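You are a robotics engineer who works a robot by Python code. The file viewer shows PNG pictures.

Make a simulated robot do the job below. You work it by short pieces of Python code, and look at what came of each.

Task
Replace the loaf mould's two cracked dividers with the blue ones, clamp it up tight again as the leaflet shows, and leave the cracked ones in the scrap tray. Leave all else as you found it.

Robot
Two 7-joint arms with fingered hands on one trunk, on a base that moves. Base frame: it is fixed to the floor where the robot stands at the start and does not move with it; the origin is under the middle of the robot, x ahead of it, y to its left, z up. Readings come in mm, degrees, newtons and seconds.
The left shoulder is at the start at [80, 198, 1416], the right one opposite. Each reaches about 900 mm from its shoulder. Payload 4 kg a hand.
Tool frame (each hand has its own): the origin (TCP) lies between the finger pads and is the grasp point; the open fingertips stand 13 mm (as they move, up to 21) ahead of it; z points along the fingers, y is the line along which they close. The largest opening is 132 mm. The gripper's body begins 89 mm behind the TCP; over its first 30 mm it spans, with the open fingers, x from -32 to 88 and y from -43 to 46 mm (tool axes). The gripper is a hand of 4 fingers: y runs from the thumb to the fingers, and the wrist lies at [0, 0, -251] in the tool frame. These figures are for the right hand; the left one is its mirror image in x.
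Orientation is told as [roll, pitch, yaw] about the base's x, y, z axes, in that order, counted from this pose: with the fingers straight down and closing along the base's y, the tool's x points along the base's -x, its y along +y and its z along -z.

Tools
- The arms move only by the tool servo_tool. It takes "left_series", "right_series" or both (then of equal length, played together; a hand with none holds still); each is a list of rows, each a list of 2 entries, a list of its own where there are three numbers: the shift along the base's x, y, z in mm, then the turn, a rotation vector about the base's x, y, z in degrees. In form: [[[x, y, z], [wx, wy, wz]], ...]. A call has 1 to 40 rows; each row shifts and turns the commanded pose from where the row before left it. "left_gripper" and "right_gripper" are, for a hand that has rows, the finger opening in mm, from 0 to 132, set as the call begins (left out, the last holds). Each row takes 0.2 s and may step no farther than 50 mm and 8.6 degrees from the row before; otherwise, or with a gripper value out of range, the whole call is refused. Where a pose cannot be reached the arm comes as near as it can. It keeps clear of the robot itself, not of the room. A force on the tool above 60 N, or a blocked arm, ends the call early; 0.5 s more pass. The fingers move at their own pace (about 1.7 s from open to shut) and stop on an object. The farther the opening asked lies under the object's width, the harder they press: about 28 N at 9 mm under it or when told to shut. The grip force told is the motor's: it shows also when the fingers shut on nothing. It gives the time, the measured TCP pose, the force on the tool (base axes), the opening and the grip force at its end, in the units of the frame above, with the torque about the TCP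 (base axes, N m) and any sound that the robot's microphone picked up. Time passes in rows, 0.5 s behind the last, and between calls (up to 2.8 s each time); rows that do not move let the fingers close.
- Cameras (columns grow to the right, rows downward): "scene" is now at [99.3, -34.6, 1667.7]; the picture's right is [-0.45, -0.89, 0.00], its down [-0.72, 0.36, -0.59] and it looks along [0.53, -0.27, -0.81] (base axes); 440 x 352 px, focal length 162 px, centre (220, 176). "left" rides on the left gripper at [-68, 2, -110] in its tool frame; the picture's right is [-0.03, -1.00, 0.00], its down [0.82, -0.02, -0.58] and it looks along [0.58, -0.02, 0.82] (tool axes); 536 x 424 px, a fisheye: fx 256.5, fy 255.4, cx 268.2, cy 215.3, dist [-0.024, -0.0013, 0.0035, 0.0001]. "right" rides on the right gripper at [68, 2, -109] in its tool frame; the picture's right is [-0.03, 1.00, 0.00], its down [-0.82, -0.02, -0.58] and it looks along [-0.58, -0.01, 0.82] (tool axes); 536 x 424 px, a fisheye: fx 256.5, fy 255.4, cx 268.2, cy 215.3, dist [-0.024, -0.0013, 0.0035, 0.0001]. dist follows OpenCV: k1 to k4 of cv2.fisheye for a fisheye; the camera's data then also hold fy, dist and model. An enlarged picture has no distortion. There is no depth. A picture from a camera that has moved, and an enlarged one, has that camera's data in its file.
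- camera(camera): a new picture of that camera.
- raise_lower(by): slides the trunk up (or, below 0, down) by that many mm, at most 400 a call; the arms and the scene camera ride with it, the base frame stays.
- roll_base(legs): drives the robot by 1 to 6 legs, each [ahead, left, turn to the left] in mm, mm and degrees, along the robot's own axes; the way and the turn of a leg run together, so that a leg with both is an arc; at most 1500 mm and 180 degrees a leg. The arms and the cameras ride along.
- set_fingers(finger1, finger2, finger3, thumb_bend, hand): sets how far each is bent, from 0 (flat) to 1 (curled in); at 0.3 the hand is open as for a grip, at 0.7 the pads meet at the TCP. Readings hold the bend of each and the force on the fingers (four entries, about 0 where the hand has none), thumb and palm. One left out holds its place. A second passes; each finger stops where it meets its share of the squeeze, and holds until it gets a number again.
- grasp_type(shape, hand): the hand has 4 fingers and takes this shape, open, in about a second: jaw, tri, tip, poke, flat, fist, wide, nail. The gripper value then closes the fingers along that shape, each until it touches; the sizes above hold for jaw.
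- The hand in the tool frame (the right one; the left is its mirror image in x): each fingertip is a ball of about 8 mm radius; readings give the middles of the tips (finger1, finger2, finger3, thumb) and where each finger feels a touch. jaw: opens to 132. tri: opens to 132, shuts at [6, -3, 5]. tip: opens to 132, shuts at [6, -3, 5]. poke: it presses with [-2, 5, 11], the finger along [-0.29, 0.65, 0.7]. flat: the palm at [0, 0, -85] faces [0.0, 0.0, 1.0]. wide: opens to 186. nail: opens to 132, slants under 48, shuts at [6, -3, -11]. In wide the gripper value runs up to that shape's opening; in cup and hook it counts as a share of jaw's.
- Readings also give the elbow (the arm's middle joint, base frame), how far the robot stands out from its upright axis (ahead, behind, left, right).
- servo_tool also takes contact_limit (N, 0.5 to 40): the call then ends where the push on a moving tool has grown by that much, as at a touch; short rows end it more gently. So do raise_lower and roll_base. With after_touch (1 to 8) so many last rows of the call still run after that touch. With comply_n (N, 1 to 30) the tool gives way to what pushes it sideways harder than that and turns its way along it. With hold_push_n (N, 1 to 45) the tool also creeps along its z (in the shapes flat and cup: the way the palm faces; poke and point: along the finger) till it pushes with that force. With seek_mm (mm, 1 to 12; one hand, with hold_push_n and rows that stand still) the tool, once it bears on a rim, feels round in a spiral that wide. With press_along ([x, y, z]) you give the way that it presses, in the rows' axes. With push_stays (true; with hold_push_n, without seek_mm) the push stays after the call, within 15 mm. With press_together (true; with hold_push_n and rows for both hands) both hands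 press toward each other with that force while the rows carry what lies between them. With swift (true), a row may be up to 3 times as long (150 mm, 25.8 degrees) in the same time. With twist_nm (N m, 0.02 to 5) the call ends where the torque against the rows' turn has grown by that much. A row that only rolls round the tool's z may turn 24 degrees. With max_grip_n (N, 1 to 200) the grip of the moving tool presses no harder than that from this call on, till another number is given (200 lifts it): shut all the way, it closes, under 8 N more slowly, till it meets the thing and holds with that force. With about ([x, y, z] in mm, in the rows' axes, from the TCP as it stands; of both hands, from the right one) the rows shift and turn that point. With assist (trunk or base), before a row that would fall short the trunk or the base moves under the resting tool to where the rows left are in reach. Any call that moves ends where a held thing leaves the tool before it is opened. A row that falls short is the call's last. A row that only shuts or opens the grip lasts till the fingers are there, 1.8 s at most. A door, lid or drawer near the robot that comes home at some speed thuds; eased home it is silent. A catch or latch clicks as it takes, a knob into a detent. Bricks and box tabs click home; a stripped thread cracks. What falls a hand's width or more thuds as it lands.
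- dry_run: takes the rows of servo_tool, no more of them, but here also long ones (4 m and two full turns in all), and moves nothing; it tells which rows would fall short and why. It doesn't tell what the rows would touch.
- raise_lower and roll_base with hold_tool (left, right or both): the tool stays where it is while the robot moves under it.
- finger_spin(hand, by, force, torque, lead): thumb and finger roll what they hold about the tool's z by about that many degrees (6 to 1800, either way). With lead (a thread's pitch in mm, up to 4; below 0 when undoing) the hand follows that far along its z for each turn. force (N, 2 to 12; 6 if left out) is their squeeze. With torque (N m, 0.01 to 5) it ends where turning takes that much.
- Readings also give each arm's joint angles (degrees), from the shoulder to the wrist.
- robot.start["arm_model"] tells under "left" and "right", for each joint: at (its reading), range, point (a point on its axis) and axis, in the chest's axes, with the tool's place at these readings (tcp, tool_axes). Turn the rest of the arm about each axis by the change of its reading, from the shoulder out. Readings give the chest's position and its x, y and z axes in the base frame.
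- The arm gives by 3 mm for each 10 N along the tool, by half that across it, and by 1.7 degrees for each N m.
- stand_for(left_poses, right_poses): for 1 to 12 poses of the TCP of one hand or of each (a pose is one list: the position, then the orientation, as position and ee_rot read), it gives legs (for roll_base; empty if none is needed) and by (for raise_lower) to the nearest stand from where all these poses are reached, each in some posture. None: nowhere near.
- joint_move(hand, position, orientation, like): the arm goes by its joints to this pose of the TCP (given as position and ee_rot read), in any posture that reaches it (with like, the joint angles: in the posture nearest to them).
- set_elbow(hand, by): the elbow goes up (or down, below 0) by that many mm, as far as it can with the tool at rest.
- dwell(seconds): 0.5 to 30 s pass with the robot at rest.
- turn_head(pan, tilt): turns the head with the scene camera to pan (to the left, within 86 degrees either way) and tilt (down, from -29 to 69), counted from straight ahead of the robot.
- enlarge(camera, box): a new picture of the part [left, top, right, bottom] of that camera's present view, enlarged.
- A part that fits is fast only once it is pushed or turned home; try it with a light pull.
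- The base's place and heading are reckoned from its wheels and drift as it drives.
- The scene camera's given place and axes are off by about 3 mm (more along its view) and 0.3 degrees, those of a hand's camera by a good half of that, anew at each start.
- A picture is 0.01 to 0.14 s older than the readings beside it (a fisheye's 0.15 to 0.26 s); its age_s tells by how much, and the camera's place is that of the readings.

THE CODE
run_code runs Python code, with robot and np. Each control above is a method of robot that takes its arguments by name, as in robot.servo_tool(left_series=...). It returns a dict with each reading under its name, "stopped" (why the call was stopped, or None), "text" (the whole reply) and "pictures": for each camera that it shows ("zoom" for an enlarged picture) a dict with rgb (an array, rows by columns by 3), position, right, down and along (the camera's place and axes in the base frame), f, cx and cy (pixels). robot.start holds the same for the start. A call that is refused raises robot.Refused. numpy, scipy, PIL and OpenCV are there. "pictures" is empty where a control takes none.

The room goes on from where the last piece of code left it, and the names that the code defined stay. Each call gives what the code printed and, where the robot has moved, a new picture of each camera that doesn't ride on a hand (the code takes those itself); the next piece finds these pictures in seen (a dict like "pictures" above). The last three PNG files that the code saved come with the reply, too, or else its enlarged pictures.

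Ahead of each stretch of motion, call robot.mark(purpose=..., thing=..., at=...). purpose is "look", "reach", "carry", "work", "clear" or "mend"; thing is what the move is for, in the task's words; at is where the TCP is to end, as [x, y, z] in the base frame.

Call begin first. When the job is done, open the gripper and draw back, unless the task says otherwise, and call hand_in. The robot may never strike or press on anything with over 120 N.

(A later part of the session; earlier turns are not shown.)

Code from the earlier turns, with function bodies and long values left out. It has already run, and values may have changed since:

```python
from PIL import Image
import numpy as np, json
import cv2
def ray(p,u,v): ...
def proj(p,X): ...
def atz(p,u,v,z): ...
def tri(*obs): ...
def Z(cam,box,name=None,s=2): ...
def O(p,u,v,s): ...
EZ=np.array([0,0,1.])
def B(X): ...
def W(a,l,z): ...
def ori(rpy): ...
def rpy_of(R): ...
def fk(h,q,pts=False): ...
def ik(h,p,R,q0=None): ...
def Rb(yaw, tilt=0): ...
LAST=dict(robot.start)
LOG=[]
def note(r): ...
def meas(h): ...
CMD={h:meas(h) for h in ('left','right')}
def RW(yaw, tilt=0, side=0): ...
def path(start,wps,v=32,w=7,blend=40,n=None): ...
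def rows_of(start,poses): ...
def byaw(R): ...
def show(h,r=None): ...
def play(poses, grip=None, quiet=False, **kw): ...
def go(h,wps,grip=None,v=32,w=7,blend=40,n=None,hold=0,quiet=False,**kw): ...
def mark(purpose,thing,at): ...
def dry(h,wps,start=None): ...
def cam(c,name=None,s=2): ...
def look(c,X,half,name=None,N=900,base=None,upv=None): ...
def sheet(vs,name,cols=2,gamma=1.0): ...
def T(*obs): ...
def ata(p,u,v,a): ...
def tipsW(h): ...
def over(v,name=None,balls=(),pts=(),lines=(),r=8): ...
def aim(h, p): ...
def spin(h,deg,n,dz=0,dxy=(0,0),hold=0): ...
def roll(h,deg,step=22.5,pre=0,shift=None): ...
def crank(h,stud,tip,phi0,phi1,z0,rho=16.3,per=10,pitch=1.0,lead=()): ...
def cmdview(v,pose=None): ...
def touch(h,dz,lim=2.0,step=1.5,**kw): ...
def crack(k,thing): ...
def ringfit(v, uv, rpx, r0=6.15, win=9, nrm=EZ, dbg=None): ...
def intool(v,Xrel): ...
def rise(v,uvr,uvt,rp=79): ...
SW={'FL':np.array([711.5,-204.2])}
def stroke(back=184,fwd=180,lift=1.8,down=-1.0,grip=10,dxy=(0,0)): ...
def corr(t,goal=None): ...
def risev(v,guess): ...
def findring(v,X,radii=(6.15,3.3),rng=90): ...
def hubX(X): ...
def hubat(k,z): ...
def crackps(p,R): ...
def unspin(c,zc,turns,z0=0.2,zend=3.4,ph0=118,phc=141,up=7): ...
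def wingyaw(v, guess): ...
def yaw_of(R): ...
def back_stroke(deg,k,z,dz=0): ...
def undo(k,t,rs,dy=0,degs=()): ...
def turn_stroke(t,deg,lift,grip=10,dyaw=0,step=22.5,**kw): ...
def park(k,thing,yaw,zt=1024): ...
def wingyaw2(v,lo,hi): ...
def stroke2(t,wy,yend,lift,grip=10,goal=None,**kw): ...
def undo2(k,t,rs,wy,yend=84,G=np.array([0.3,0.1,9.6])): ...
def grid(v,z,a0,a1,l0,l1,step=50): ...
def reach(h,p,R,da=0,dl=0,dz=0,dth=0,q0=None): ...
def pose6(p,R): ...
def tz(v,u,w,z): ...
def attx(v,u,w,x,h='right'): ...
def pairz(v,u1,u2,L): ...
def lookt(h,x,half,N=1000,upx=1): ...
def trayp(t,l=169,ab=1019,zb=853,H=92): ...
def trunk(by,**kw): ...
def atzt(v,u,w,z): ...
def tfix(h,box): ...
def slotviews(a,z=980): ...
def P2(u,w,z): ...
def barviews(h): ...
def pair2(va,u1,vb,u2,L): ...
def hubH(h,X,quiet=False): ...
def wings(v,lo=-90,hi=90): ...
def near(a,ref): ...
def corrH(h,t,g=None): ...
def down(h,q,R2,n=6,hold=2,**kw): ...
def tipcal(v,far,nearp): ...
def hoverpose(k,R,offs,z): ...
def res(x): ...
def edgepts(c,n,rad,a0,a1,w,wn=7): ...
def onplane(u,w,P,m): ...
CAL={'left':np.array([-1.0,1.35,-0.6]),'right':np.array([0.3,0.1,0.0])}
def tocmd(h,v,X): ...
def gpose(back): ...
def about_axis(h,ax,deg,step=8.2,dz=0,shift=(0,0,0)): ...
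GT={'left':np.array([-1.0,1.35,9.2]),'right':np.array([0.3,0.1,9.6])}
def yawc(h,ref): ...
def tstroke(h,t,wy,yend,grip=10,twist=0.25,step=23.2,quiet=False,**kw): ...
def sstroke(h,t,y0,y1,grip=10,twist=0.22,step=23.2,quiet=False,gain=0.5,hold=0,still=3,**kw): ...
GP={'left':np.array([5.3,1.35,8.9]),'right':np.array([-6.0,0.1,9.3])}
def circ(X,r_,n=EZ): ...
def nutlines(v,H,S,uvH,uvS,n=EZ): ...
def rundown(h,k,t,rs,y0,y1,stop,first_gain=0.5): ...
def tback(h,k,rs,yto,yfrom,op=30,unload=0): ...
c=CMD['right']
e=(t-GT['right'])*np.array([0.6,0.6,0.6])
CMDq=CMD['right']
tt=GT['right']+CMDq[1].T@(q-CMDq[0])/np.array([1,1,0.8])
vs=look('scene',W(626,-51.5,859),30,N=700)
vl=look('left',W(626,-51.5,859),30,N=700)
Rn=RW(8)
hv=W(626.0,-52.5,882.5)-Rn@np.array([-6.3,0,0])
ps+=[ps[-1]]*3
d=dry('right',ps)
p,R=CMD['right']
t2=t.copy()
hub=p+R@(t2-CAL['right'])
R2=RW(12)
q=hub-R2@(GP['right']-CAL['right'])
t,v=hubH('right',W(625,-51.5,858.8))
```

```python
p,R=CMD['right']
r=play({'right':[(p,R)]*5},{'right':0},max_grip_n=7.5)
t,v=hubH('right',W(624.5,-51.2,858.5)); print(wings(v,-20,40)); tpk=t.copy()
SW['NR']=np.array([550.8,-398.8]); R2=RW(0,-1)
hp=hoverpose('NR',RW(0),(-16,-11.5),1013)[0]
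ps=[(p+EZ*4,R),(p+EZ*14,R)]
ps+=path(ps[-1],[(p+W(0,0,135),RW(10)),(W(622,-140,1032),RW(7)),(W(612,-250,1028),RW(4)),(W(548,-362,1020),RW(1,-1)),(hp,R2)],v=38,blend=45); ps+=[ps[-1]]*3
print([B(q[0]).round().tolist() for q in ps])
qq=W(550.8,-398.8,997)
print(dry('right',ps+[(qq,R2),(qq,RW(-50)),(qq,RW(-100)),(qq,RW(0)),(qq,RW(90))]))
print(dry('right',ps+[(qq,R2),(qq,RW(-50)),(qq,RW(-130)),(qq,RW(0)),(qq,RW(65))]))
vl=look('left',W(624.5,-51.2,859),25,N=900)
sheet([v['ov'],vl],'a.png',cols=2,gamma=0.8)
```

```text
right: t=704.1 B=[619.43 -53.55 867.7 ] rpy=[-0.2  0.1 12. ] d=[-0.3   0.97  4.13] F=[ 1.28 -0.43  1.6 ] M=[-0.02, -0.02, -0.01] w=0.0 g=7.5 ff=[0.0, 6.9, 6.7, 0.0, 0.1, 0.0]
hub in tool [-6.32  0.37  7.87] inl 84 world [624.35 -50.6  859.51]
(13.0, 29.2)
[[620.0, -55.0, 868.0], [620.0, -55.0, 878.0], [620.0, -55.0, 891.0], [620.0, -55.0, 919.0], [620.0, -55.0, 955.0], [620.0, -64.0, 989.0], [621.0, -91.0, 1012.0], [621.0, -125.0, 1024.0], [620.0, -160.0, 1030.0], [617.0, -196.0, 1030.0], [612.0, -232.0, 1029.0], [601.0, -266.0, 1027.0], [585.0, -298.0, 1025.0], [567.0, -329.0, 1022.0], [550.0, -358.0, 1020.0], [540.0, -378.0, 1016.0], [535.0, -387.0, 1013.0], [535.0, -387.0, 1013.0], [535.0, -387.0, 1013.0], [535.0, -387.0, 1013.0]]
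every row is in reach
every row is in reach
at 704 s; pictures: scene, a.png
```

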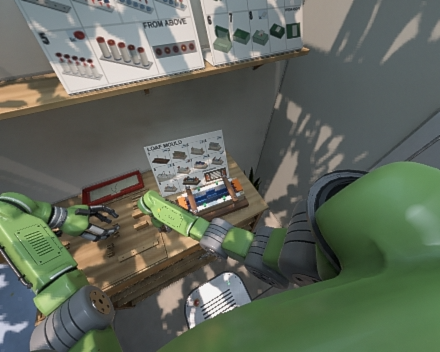

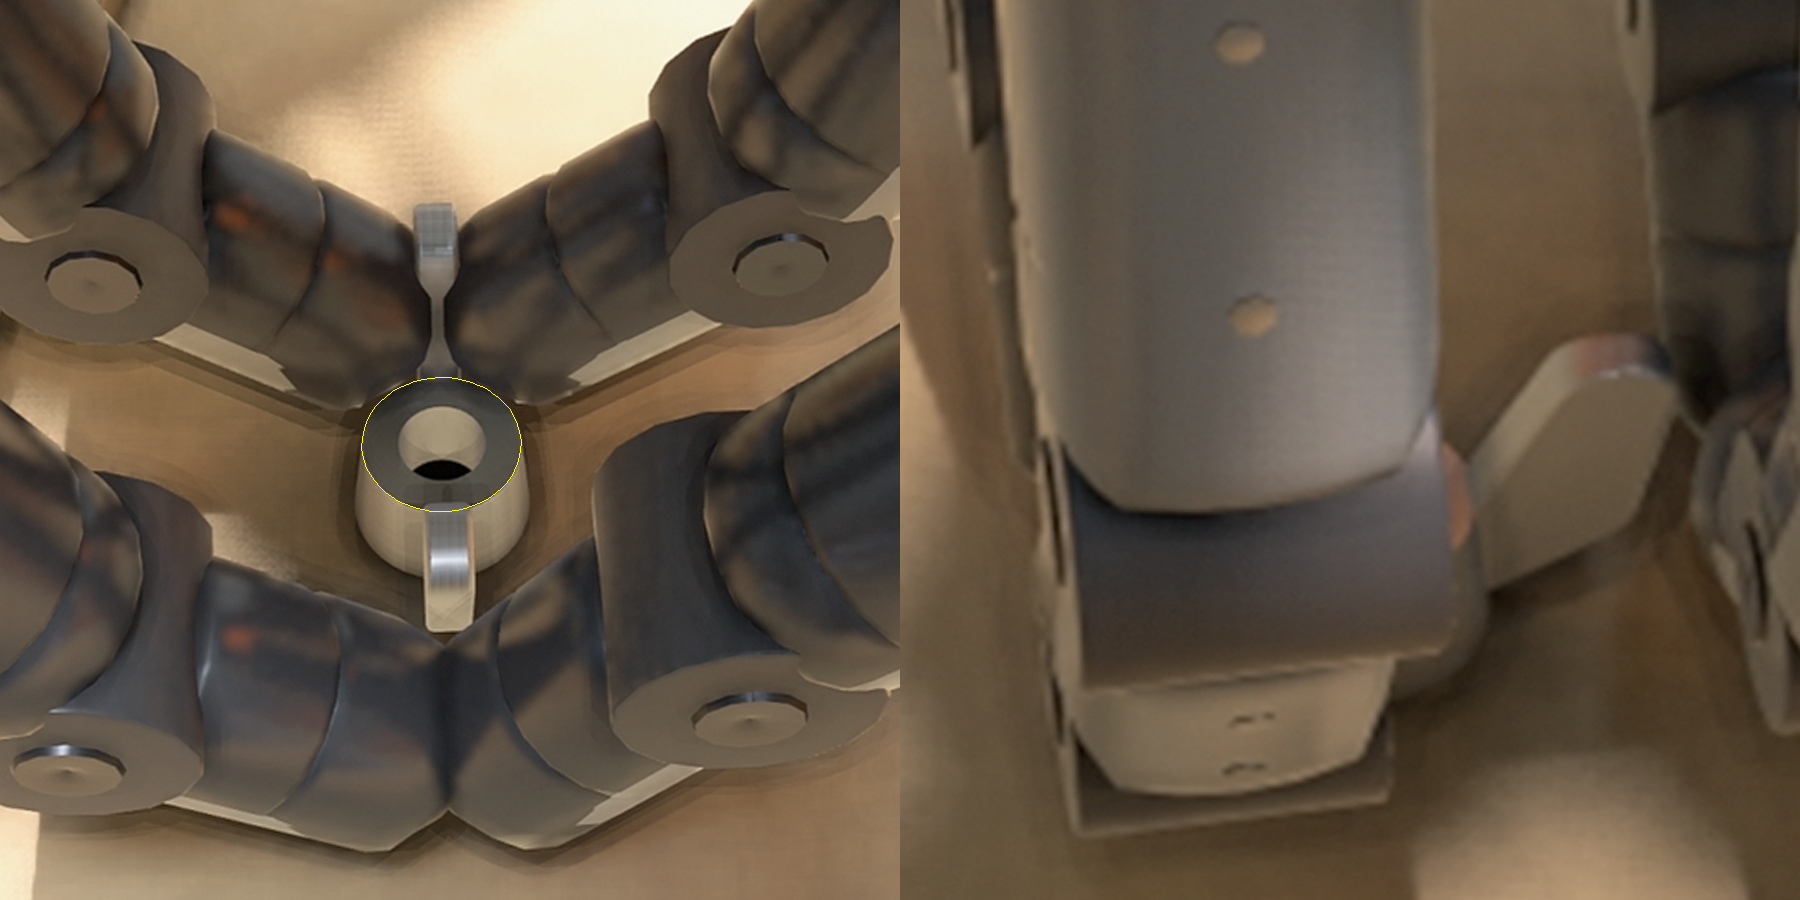

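```python
hp=hoverpose('NR',RW(0),(-13.5,-11.5),1012.5)[0]
ps=[(p+EZ*4,R),(p+EZ*14,R)]
ps+=path(ps[-1],[(p+W(0,0,135),RW(10)),(W(622,-140,1032),RW(7)),(W(612,-250,1028),RW(4)),(W(550,-362,1019),RW(1,-1)),(hp,R2)],v=38,blend=45); ps+=[ps[-1]]*3
mark('carry','fourth wing nut to near-right stud',hp)
r=play({'right':ps}); print(LAST['right_joint angles'],LAST["right joints allow a turn about the tool's z of"])
p,R=meas('right')
t,v=hubH('right',p+R@tpk); print(wings(v,-30,30))
vr=lookt('right',(-8,-5,15),26,N=900); vl=look('left',W(548,-393,997),28,N=900)
sheet([vr,vl],'a.png',cols=2,gamma=0.8)
```

```text
right: t=708.8 B=[ 536.95 -386.01 1016.5 ] rpy=[ 0.  1. -0.] d=[-0.35  1.29  4.  ] F=[-0.47  0.34 -0.9 ] M=[-0.0, 0.03, 0.0] w=0.0 g=7.1 ff=[0.0, 6.5, 6.6, 0.0, 0.0, 0.0]
[10.9, -38.8, 79.1, 69.9, 122.6, 144.4, 21.4] [160.0, 0.0]
hub in tool [-6.73  0.13  8.48] inl 101 world [ 542.77 -385.64 1008.41]
(0.0, 28.9)
at 709 s; pictures: scene, a.png
```

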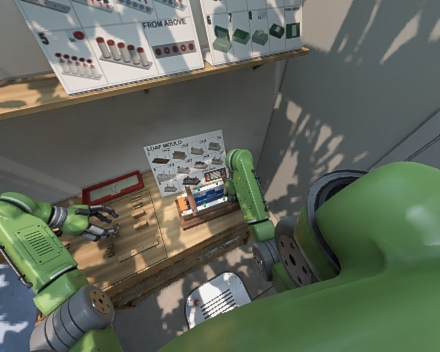

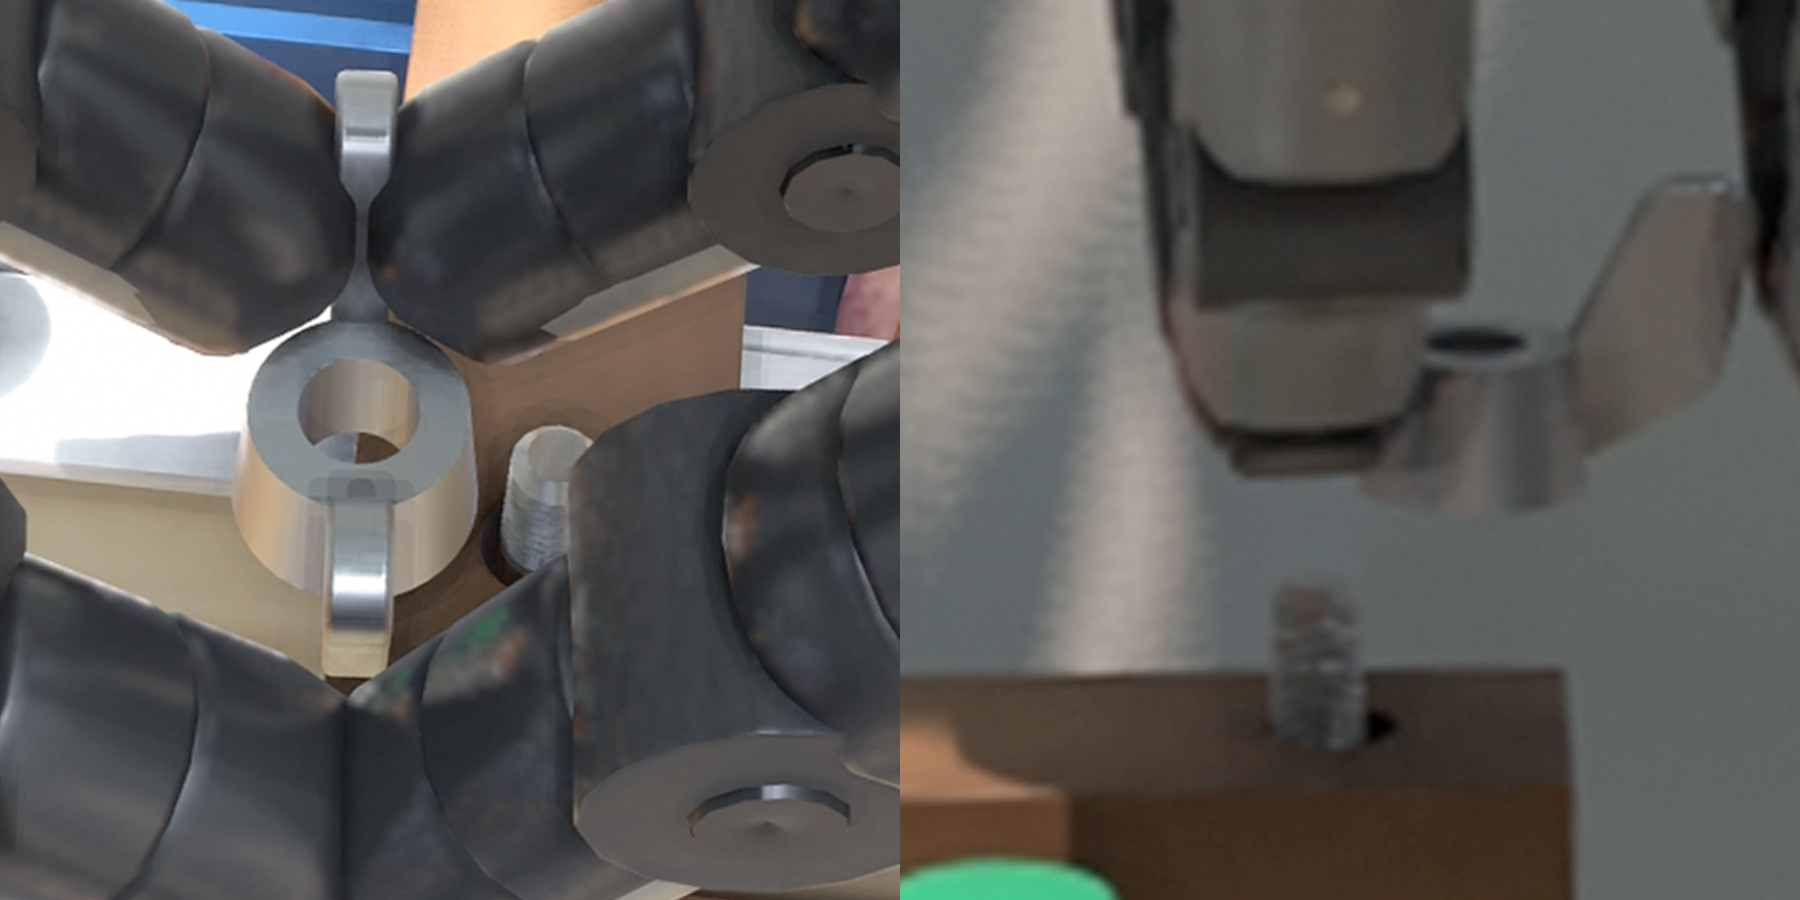

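```python
H,e1=tri((vr,359,411),(vl,574,343)); S,e2=tri((vr,557,454),(vl,416,588)); dl=B(S-H); print(B(H),e1,B(S),e2,dl)
ims=[nutlines(vr,H,S,(359,411),(557,454)),nutlines(vl,H,S,(574,343),(416,588))]
sheet([x[250:760,170:720] for x in ims],'b.png',gamma=0.7); im=Image.open('b.png'); im.resize((im.width*3//2,im.height*3//2),Image.BICUBIC).save('b.png')
if abs(dl[0]-8)<4 and abs(dl[1]+13)<3 and abs(dl[2]+18)<3:
    p,R=CMD['right']; q=p+W(dl[0],dl[1],dl[2]+9+2.3)
    mark('carry','fourth wing nut to near-right stud',q-EZ*9)
    r=play({'right':[(p+(q-p)*s,R) for s in (0.3,0.7,0.93,1,1,1)]})
    vr=lookt('right',(-6,0,13),18,N=900); vl=look('left',W(B(S)[0],B(S)[1],992),20,N=900)
    sheet([vr,vl],'a.png',cols=2,gamma=0.7)
```

```text
[ 542.3  -385.33 1006.53] [1.4, 1.4] [ 551.01 -398.2   987.52] [1.7, 1.7] [  8.71 -12.87 -19.01]
right: t=710.1 B=[ 545.01 -399.51 1008.4 ] rpy=[ 0.1  1.  -0. ] d=[-1.    0.66  3.61] F=[0.61 0.59 0.1 ] M=[-0.01, -0.02, -0.01] w=0.0 g=8.2 ff=[0.0, 6.6, 6.6, 0.1, 0.0, 0.0]
at 710 s; pictures: scene, b.png, a.png
```

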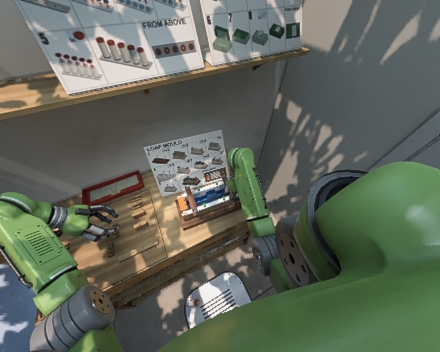

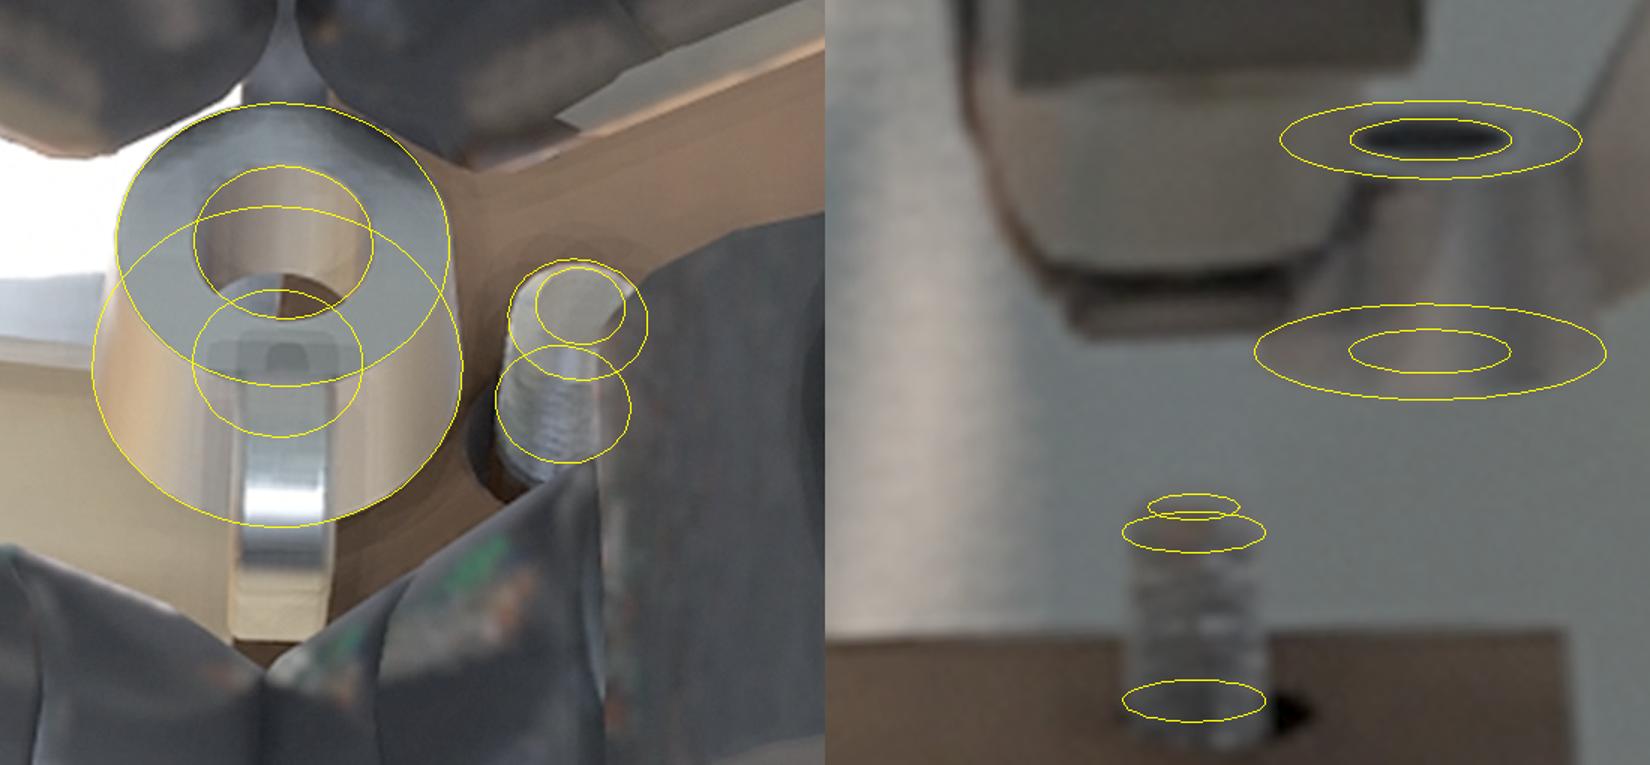

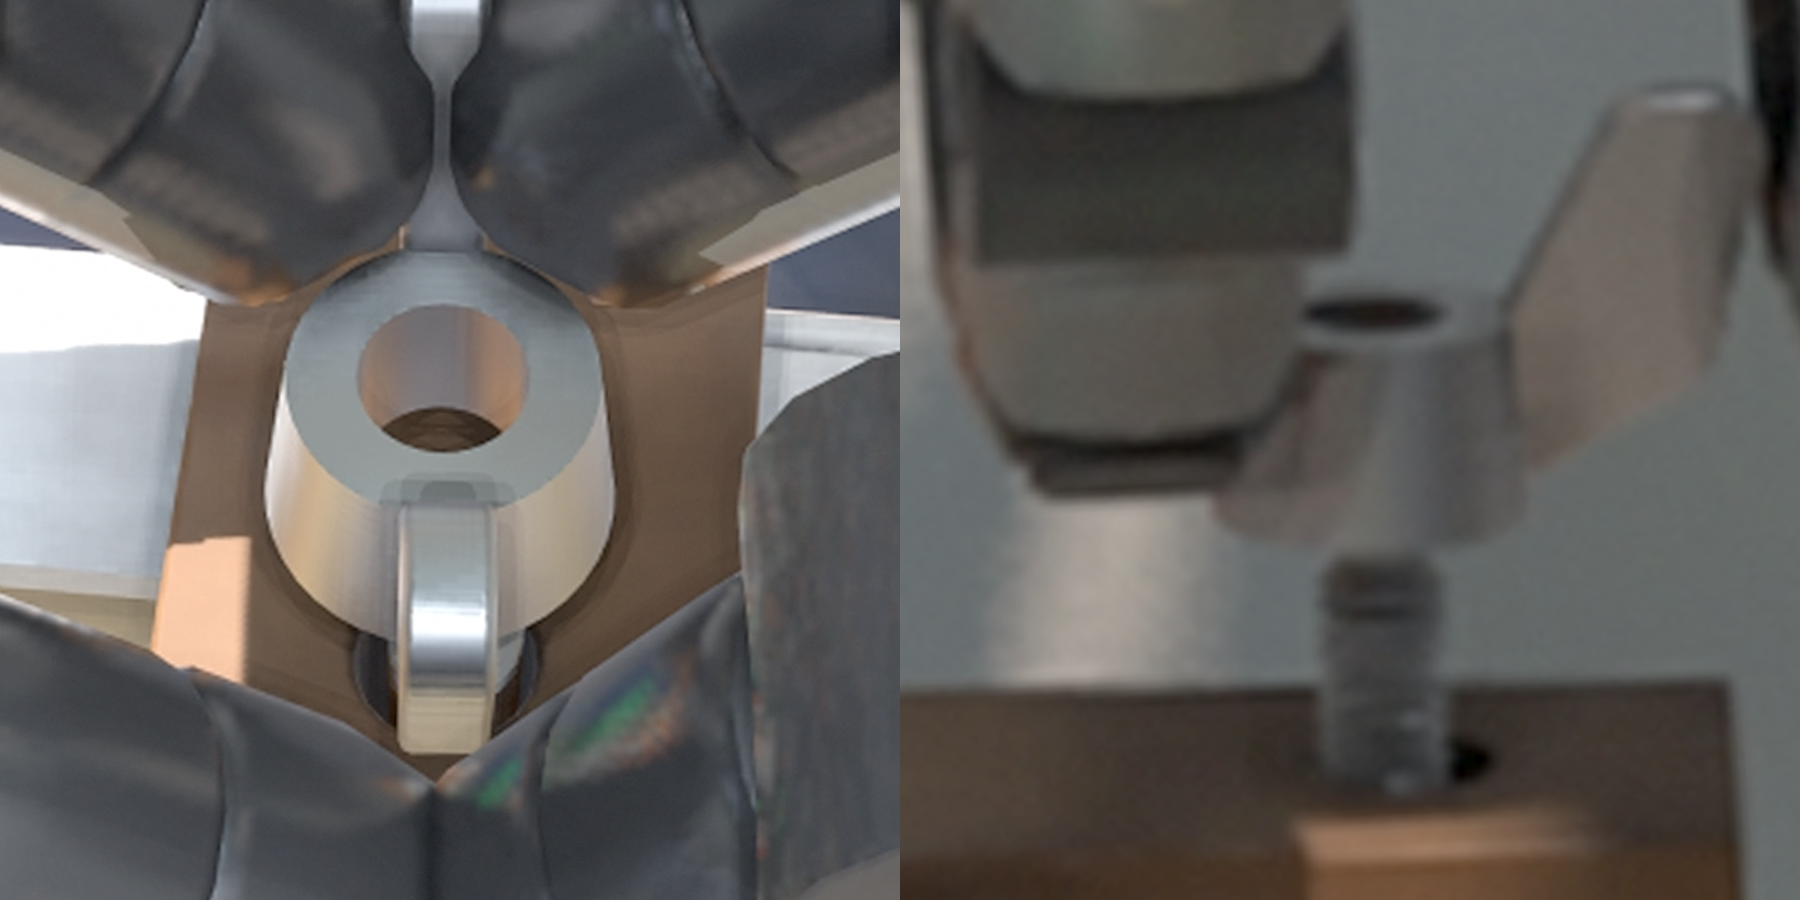

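```python
p,R=CMD['right']; q=p+W(-0.5,-0.6,0)
ps=[(q-EZ*dz,R) for dz in (0.4,1.7,3.1,4.5,5.9,7.2,8.3,8.9)]
r=play({'right':ps+[ps[-1]]*2},contact_limit=2.5)
vr=lookt('right',(-6,0,11),18,N=900); vl=look('left',W(551,-398.2,987),20,N=900)
sheet([vr,vl],'a.png',cols=2,gamma=0.7)
p,R=meas('right'); t,v=hubH('right',p+R@np.array([-6.5,0,9])); print(risev(v,4.0),LAST["right joints allow a turn about the tool's z of"],LAST['right_joint angles'])
```

```text
right: t=712.3 B=[ 545.03 -400.81 1002.  ] rpy=[ 0.1  1.1 -0. ] d=[0. 0. 0.] F=[-0.63 -0.06 -2.3 ] M=[-0.01, 0.06, -0.01] w=0.0 g=7.6 ff=[0.0, 4.6, 5.4, 0.0, 0.0, 0.0] STOP:stopped in row 8 (right hand): the force on the tool changed by as much as was asked; the commanded pose now lies on the row's line, as far along as the tool got
hub in tool [-6.55  0.01  8.4 ] inl 72 world [ 551.83 -399.    992.97]
(3.92, 93) [170.0, -50.0] [12.8, -34.8, 75.1, 68.3, 124.8, 141.4, 21.9]
at 712 s; pictures: scene, a.png
```

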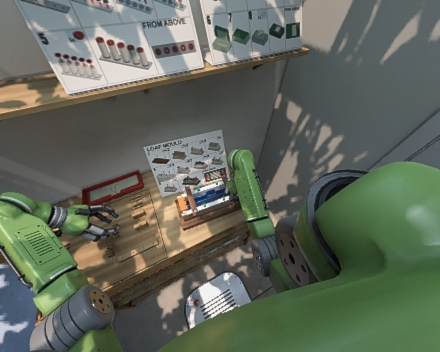

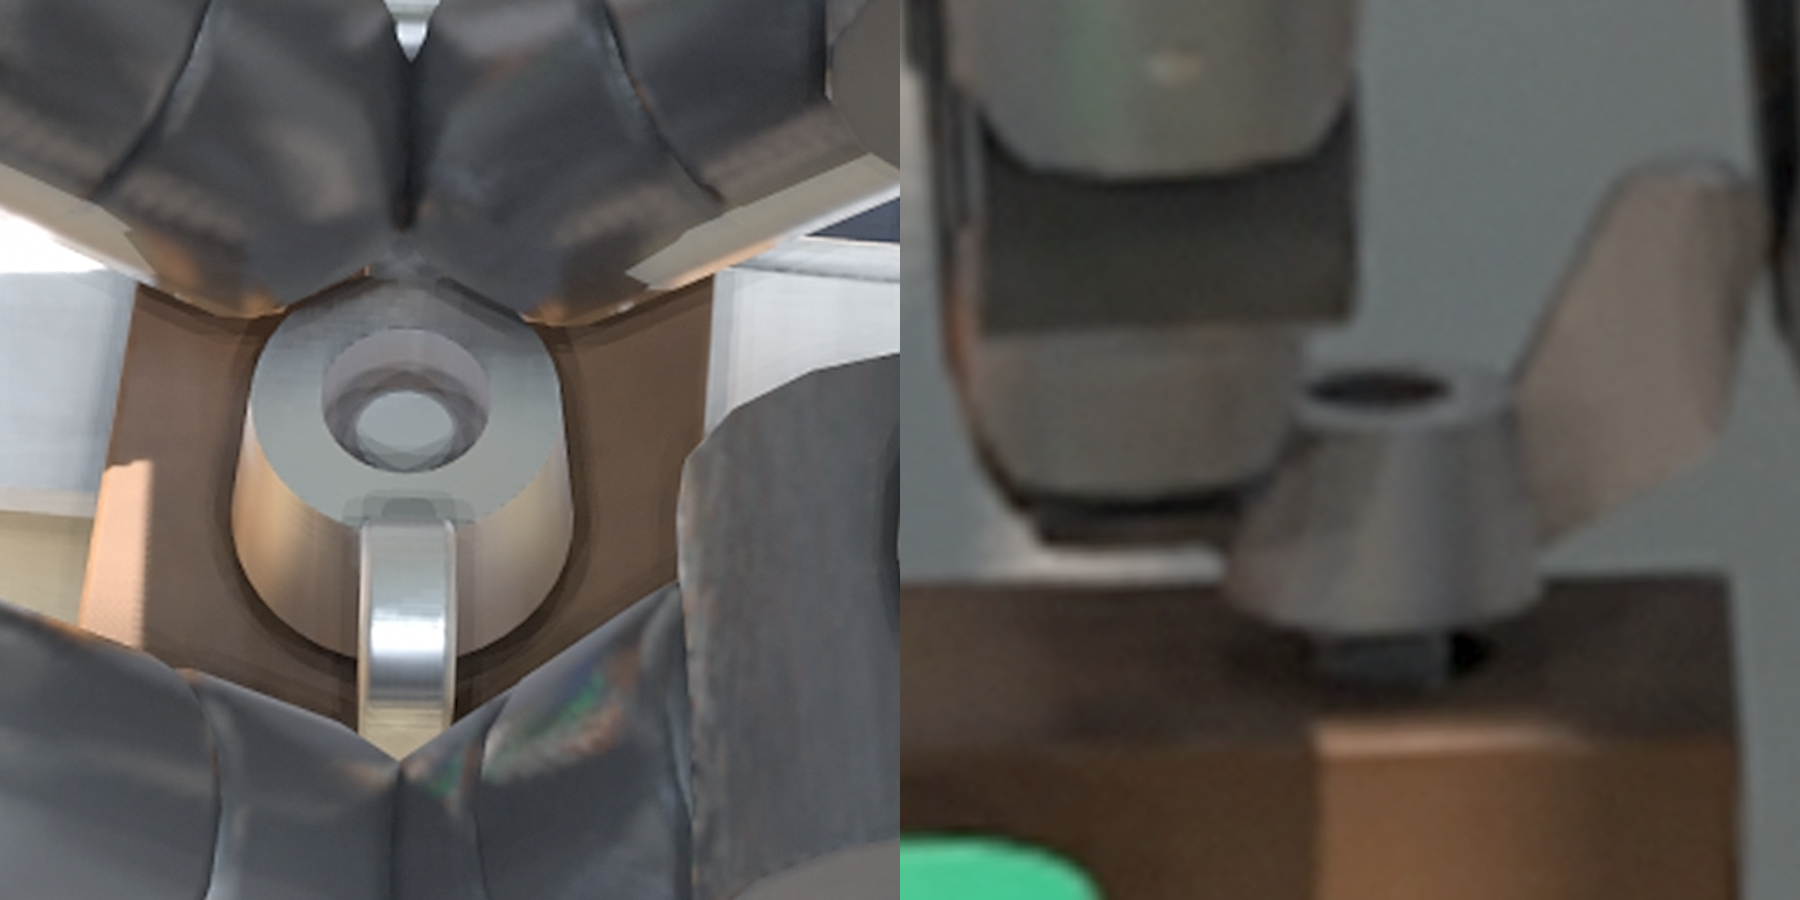

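```python
for r_ in LOG:
    P=B(r_['right_position'])
    if 535<P[0]<580 and -415<P[1]<-385 and 990<P[2]<1060 and r_['clock']<300:
        print(r_['clock'],P.round(),round(r_['right_ee_rot'][2]+23.5),r_['right_joint angles'],r_.get("right joints allow a turn about the tool's z of"),(r_['stopped'] or '')[:110])
qq=CMD['right'][0]+W(6.5,0,0)
for a_,b_ in ((-143,45),(-125,63),(-100,90)):
    print(a_,b_,dry('right',[(qq,RW(-50)),(qq,RW(a_)),(qq,RW(a_/2+b_/2)),(qq,RW(b_)),(qq,RW(a_/2+b_/2)),(qq,RW(a_))]))
```

```text
152.2 [ 572. -405. 1013.] -91 [14.1, -29.9, 63.9, 81.3, 114.0, 154.9, 100.9] [80.0, -50.0] 
153.1 [ 573. -404.  999.] -90 [13.8, -28.0, 59.1, 82.9, 116.6, 151.9, 103.1] [80.0, -90.0] 
156.5 [ 571. -404. 1000.] 0 [13.7, -36.9, 73.8, 72.1, 126.0, 139.8, 22.5] [170.0, -20.0] 
158.6 [ 572. -407. 1004.] 0 [14.2, -36.7, 74.9, 72.0, 124.0, 142.5, 20.1] [170.0, -30.0] 
173.5 [ 572. -403. 1009.] 0 [13.7, -35.1, 72.6, 75.1, 119.9, 147.6, 16.4] [170.0, -30.0] 
174.8 [ 573. -403. 1008.] 0 [13.8, -35.0, 72.8, 74.8, 119.8, 147.8, 16.2] [170.0, -50.0] 
178.6 [ 553. -399. 1002.] -104 [13.9, -36.1, 65.9, 82.9, 119.6, 148.5, 119.1] [60.0, -10.0] 
180.5 [ 552. -401. 1005.] -42 [14.1, -41.3, 75.3, 76.3, 123.4, 143.2, 61.6] [120.0, 0.0] stopped in row 8 (right hand): the arm was blocked (arm near the robot's body); the commanded pose is now the 
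182.1 [ 552. -401. 1006.] -42 [14.0, -41.3, 75.3, 76.2, 123.3, 143.3, 61.6] [120.0, 0.0] 
186.7 [ 552. -401. 1003.] 106 [12.8, -40.6, 88.9, 57.1, 130.6, 133.3, -78.6] [270.0, 0.0] stopped in row 13 (right hand): the arm was blocked (arm near the robot's body); the commanded pose is now the
189.1 [ 552. -401. 1004.] -80 [13.1, -28.7, 66.8, 76.5, 116.5, 152.4, 93.2] [90.0, -120.0] 
190.0 [ 553. -401. 1002.] -99 [13.0, -27.5, 64.6, 77.1, 116.7, 152.1, 112.6] [70.0, -120.0] 
194.0 [ 552. -400. 1003.] 81 [12.6, -38.6, 85.3, 59.3, 129.5, 134.9, -54.1] [250.0, -10.0] 
197.8 [ 552. -402. 1005.] -100 [12.9, -26.6, 61.9, 79.1, 116.3, 152.3, 112.7] [70.0, -130.0] 
200.9 [ 553. -401. 1006.] 74 [12.5, -38.7, 85.3, 60.0, 128.9, 135.6, -47.3] [240.0, -20.0] 
295.4 [ 557. -399. 1003.] -5 [12.5, -30.0, 69.8, 71.0, 123.4, 143.7, 25.8] [160.0, -100.0] 
-143 45 every row is in reach
-125 63 every row is in reach
-100 90 every row is in reach
at 712 s; pictures: scene
```

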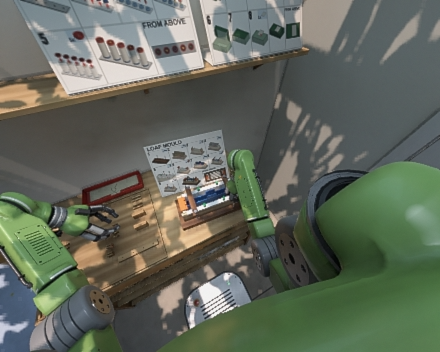

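```python
p,R=CMD['right']; ax=p+R@(t-CAL['right'])
c=CMD['right']; CMD['right']=(c[0]-EZ*1.2,c[1]); ps=[CMD['right']]+about_axis('right',ax,-98,step=16,dz=-0.8); CMD['right']=c
mark('work','wing nut on near-right stud',ps[-1][0])
r=play({'right':ps+[ps[-1]]},swift=True,twist_nm=0.25)
print(LAST["right joints allow a turn about the tool's z of"],LAST['right_joint angles'])
p,R=meas('right'); t,v=hubH('right',p+R@np.array([-6.5,0,9])); print(risev(v,3.7),wings(v,-125,-70))
vl=look('left',W(551,-398.2,987),20,N=900)
sheet([v['ov'],vl],'a.png',cols=2,gamma=0.7)
```

```text
right: t=714.5 B=[ 554.05 -393.73 1001.6 ] rpy=[ -0.3   0.8 -98.2] d=[1.32 0.55 1.6 ] F=[ 1.55  0.45 -1.3 ] M=[0.04, -0.04, 0.07] w=0.0 g=7.7 ff=[0.1, 6.7, 4.8, 0.0, 0.1, 0.0]
[70.0, -140.0] [12.2, -25.4, 59.4, 80.2, 117.3, 152.2, 112.3]
hub in tool [-6.46 -0.66  8.68] inl 78 world [ 551.95 -399.87  993.  ]
(3.85, 100) (-89.0, 19.0)
at 714 s; pictures: scene, a.png
```

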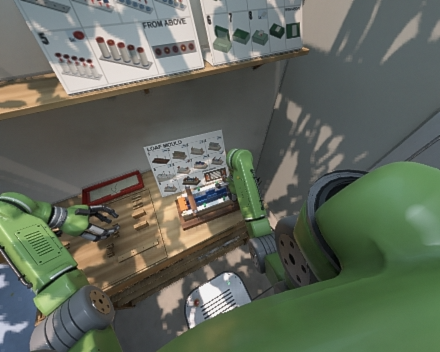

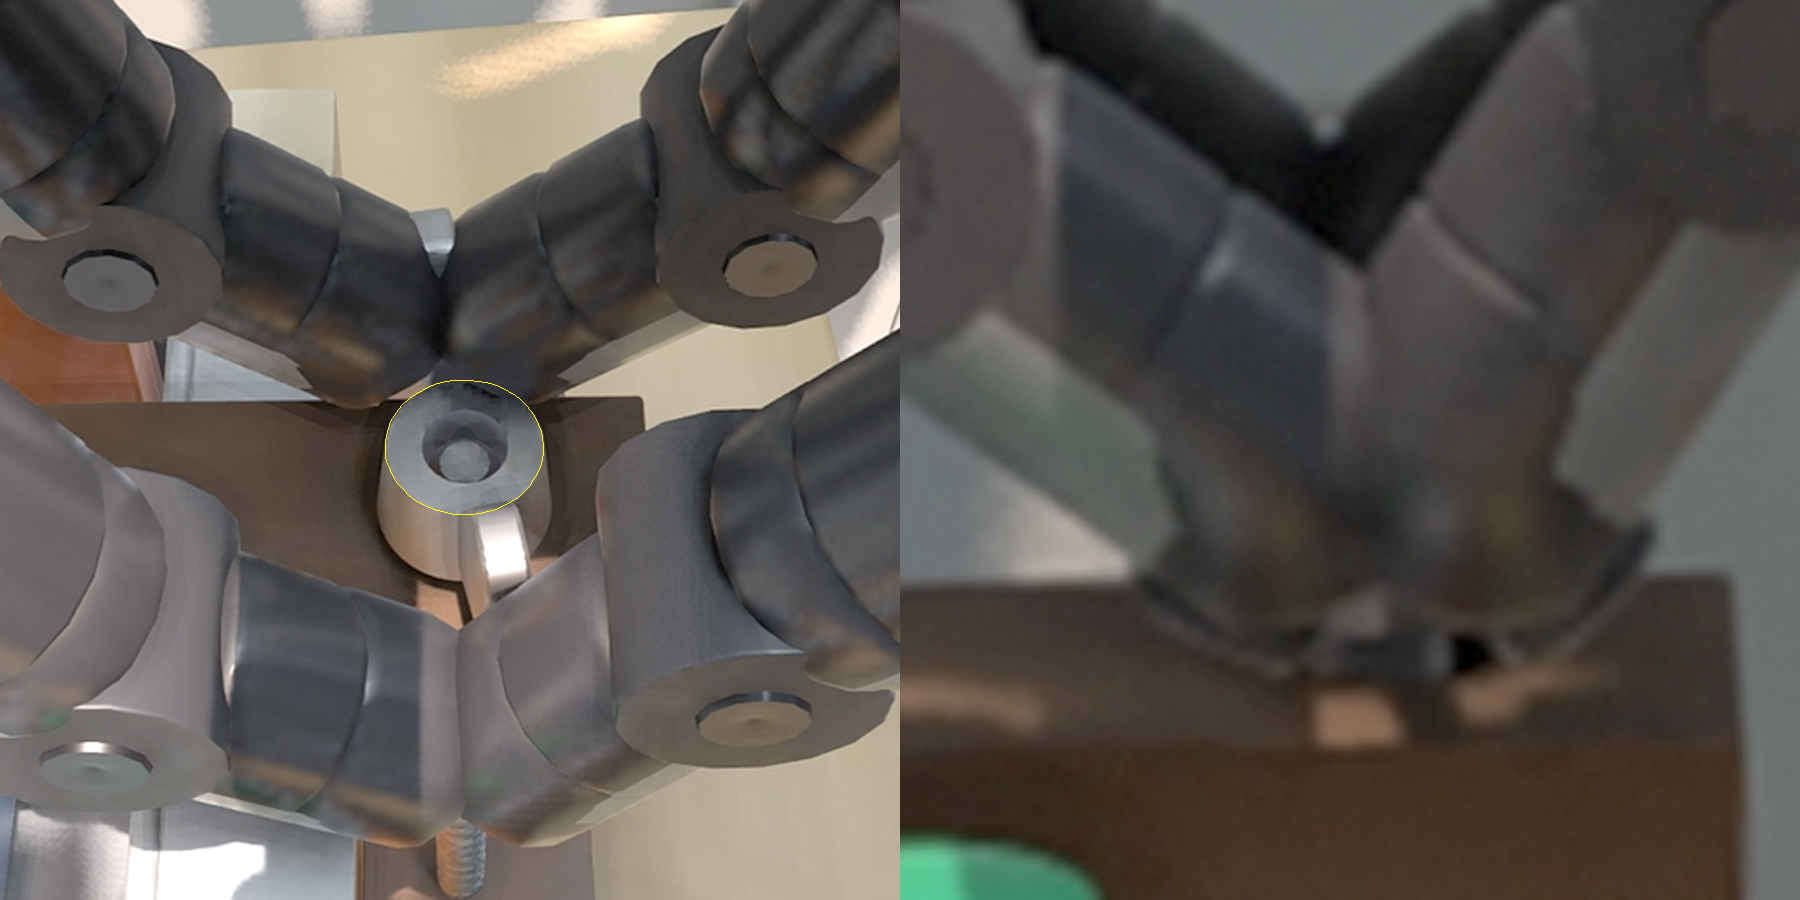

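```python
p,R=CMD['right']; q=p+R@(t-CAL['right']); q=np.array([q[0],q[1],p[2]+0.3])+W(0.4,0,0)
ps=[(p+W(0.6,0.1,-0.3),R)]*2+[((p+q)/2,RW(-94)),(q,RW(-88))]
c=CMD['right']; CMD['right']=ps[-1]; ps+=roll('right',63,22); CMD['right']=c; ps+=[ps[-1]]*1
mark('work','wing nut on near-right stud',q)
r=play({'right':ps},{'right':30})
SW['NR']=np.array([551.5,-399.0])
t,v=hubH('right',W(*SW['NR'],992.9)); print(wings(v,-115,-65),risev(v,3.8),LAST['right_joint angles'])
vl=look('left',W(551,-398.2,987),25,N=900)
sheet([v['ov'],vl],'a.png',cols=2,gamma=0.7)
```

```text
right: t=717.2 B=[ 550.95 -400.64 1002.5 ] rpy=[ -0.2   0.  -24.9] d=[-0.52  0.06  2.2 ] F=[-0.04  0.09  0.  ] M=[-0.02, 0.0, -0.01] w=30.7 g=0.1 ff=[0.1, 0.0, 0.1, 0.0, 0.0, 0.0]
hub in tool [-0.06 -0.38  9.54] inl 105 world [ 550.9  -400.29  991.77]
(-87.25, 16.5) (3.99, 102) [12.6, -33.5, 73.7, 69.0, 125.4, 140.4, 47.6]
at 717 s; pictures: scene, a.png
```

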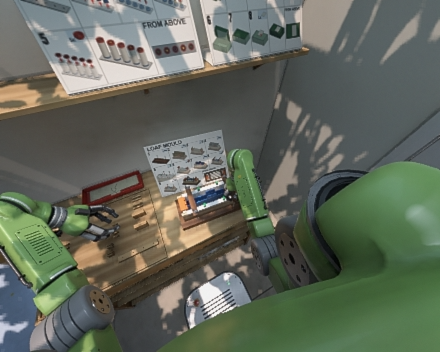

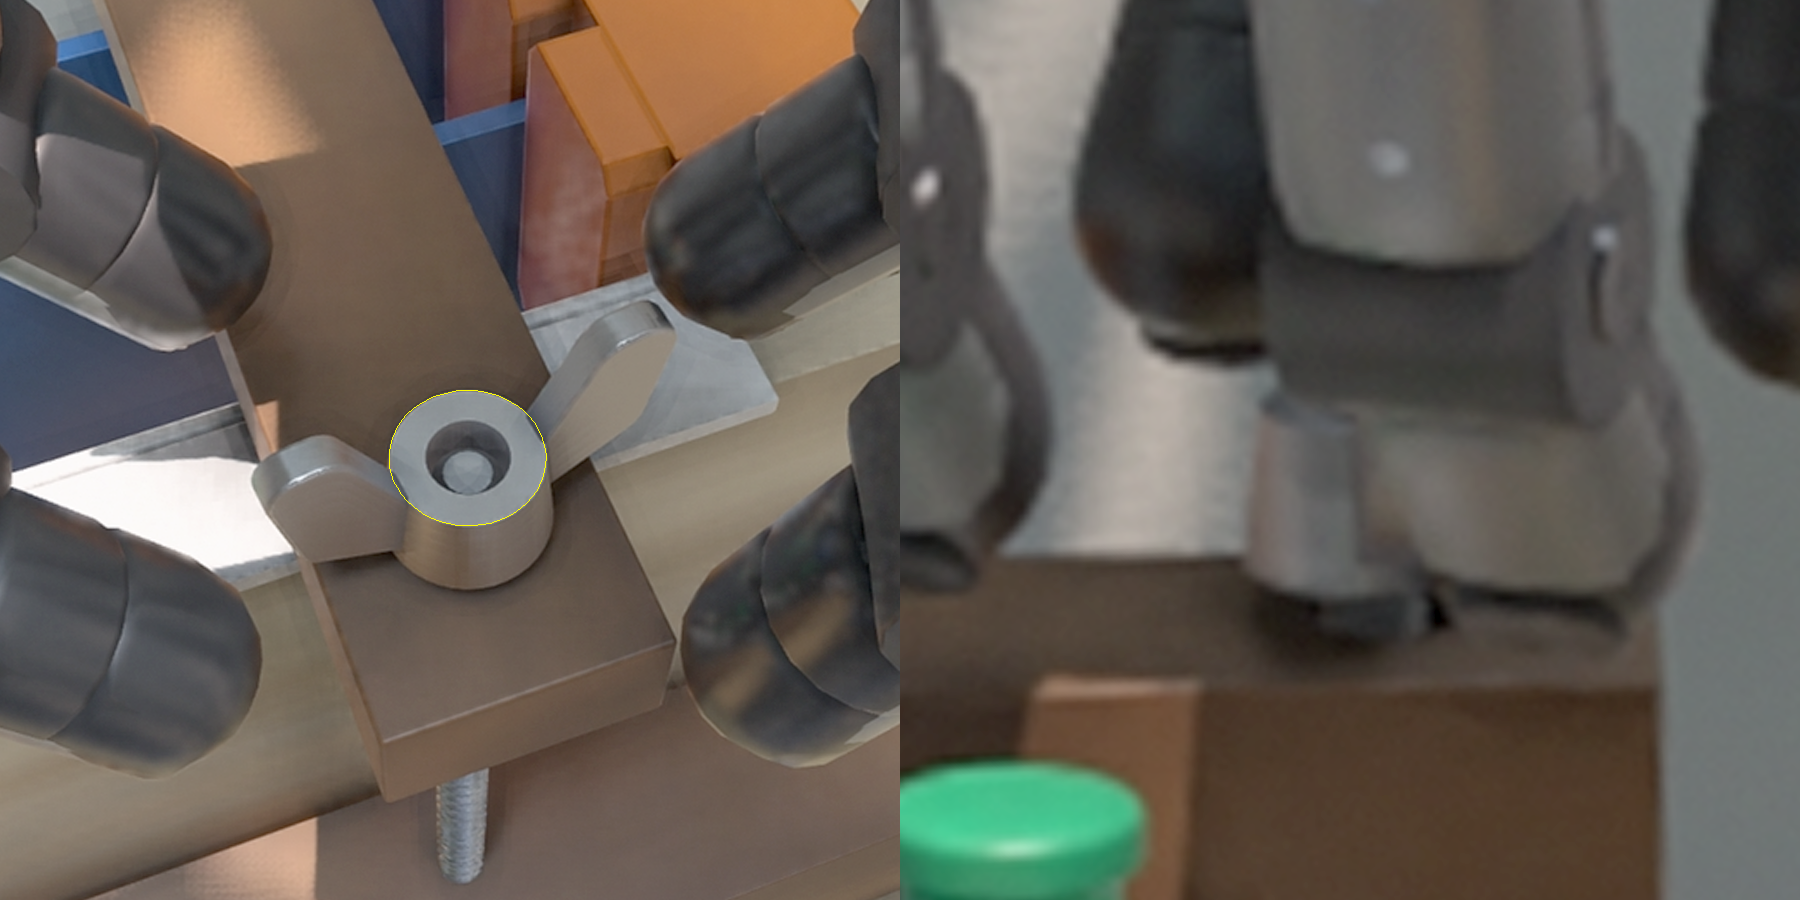

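```python
def rundown(h,k,t,rs,y0,y1,stop,first_gain=0.5,still=4):
    V=[]; g=first_gain
    while rs>stop:
        r=sstroke(h,t,y0,y1,step=23.6,gain=g,still=still); g=0.5; rs-=0.5
        f=B(r[h+'_ft_force'])
        if r['stopped'] or np.hypot(f[0],f[1])>6 or max(r[h+'_finger forces'])>3: print('check'); return None,rs,V
        t,v,wy,s,rr=tback(h,k,rs,y0,y1); V.append(v['ov']); print('   j',LAST[h+'_joint angles'][1],LAST['stopped'])
        if LAST['stopped'] or v['n']<65 or np.abs(t-GT[h]).max()>4 or rr[0] is None or abs(rr[0]-rs)>0.2: print('odd'); break
        rs=rr[0]
    return t,rs,V
r=sstroke('right',t,-25,-150,step=23.6,still=4)
rs=3.99-0.33; V=[]
if not r['stopped']:
    t,v,wy,s,rr=tback('right','NR',rs,39,-150); print(LAST['right_joint angles'],LAST['stopped'])
    if not LAST['stopped'] and rr[0] is not None and abs(rr[0]-rs)<0.2:
        t,rs,V=rundown('right','NR',t,rr[0],39,-150,0.45)
    sheet([cv2.resize(x,(500,500)) for x in [v['ov']]+V],'a.png',cols=4,gamma=0.7)
```

```text
right: t=720.7 B=[ 552.66 -399.57 1002.9 ] rpy=[  -0.2   -0.6 -150.3] d=[1.13 1.43 2.8 ] F=[-0.39 -1.37  0.  ] M=[-0.02, 0.0, 0.01] w=0.0 g=9.8 ff=[0.1, 0.0, 0.1, 0.0, 0.0, 0.0]
   hub [ 0.56  0.22 10.01] 94 wings -22.0 18.3 rise (3.61, 97)
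[12.7, -40.0, 86.5, 57.6, 132.2, 131.1, -10.1] None
right: t=728.3 B=[ 551.58 -399.82 1001.2 ] rpy=[  -0.3   -0.5 -149.9] d=[0.18 1.2  1.68] F=[ 0.84 -0.18  0.1 ] M=[-0.01, 0.02, 0.06] w=0.0 g=10.3 ff=[0.0, 0.0, 0.1, 0.0, 0.1, 0.1]
   hub [-0.11  0.02  9.72] 99 wings -21.25 19.5 rise (3.07, 118)
   j -39.5 None
right: t=735.7 B=[ 550.37 -399.8  1001.5 ] rpy=[  -0.3   -0.4 -150.3] d=[-1.21  1.13  2.33] F=[ 0.77  1.75 -0.8 ] M=[0.0, 0.0, 0.04] w=0.0 g=10.3 ff=[0.0, 0.0, 0.1, 0.1, 0.0, 0.1]
   hub [0.22 0.22 9.39] 103 wings -25.0 18.9 rise (2.55, 120)
   j -39.5 None
right: t=743.1 B=[ 553.08 -400.26 1001.7 ] rpy=[   0.    -0.5 -150.2] d=[1.51 0.6  2.61] F=[ 1.55 -0.31 -0.5 ] M=[0.01, 0.0, 0.0] w=0.0 g=10.3 ff=[0.0, 0.0, 0.0, 0.0, 0.1, 0.0]
   hub [ 0.43 -0.53 10.05] 103 wings -16.75 21.2 rise (2.06, 120)
   j -39.3 None
right: t=750.4 B=[ 552.23 -400.08 1001.3 ] rpy=[  -0.2   -0.6 -150.1] d=[0.52 1.06 2.82] F=[ 0.44  1.5  -0.8 ] M=[-0.01, 0.02, 0.05] w=0.0 g=9.7 ff=[0.0, 0.1, 0.1, 0.1, 0.0, 0.1]
   hub [ 0.15 -0.07 10.43] 107 wings -19.75 18.6 rise (1.57, 120)
   j -39.5 None
right: t=757.4 B=[ 550.76 -399.19 1000.1 ] rpy=[  -0.2   -0.3 -150.3] d=[-1.07  1.97  2.53] F=[1.45 1.18 0.  ] M=[0.0, -0.03, -0.02] w=0.0 g=9.5 ff=[0.0, 0.0, 0.0, 0.2, 0.1, 0.1]
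   hub [ 0.11  0.66 10.04] 104 wings -24.25 18.9 rise (1.06, 118)
   j -39.3 None
right: t=764.8 B=[ 551.68 -402.07  999.7 ] rpy=[  -0.3   -0.4 -150.1] d=[-0.05 -1.18  2.73] F=[ 0.97  0.53 -0.5 ] M=[0.01, -0.01, 0.04] w=0.1 g=10.2 ff=[0.0, 0.1, 0.0, 0.0, 0.0, 0.1]
   hub [ 0.02 -0.07  9.51] 104 wings -19.0 18.1 rise (0.56, 110)
   j -39.1 None
right: t=772.0 B=[ 552.17 -401.2  1000.1 ] rpy=[  -0.4   -0.2 -150.4] d=[ 0.29 -0.33  3.31] F=[0.41 0.07 1.1 ] M=[-0.05, -0.03, 0.03] w=0.1 g=10.2 ff=[0.0, 0.0, 0.0, 0.0, 0.1, 0.0]
   hub [0.14 0.76 9.62] 104 wings -24.25 18.4 rise (0.07, 100)
   j -38.9 None
at 775 s; pictures: scene, a.png
```

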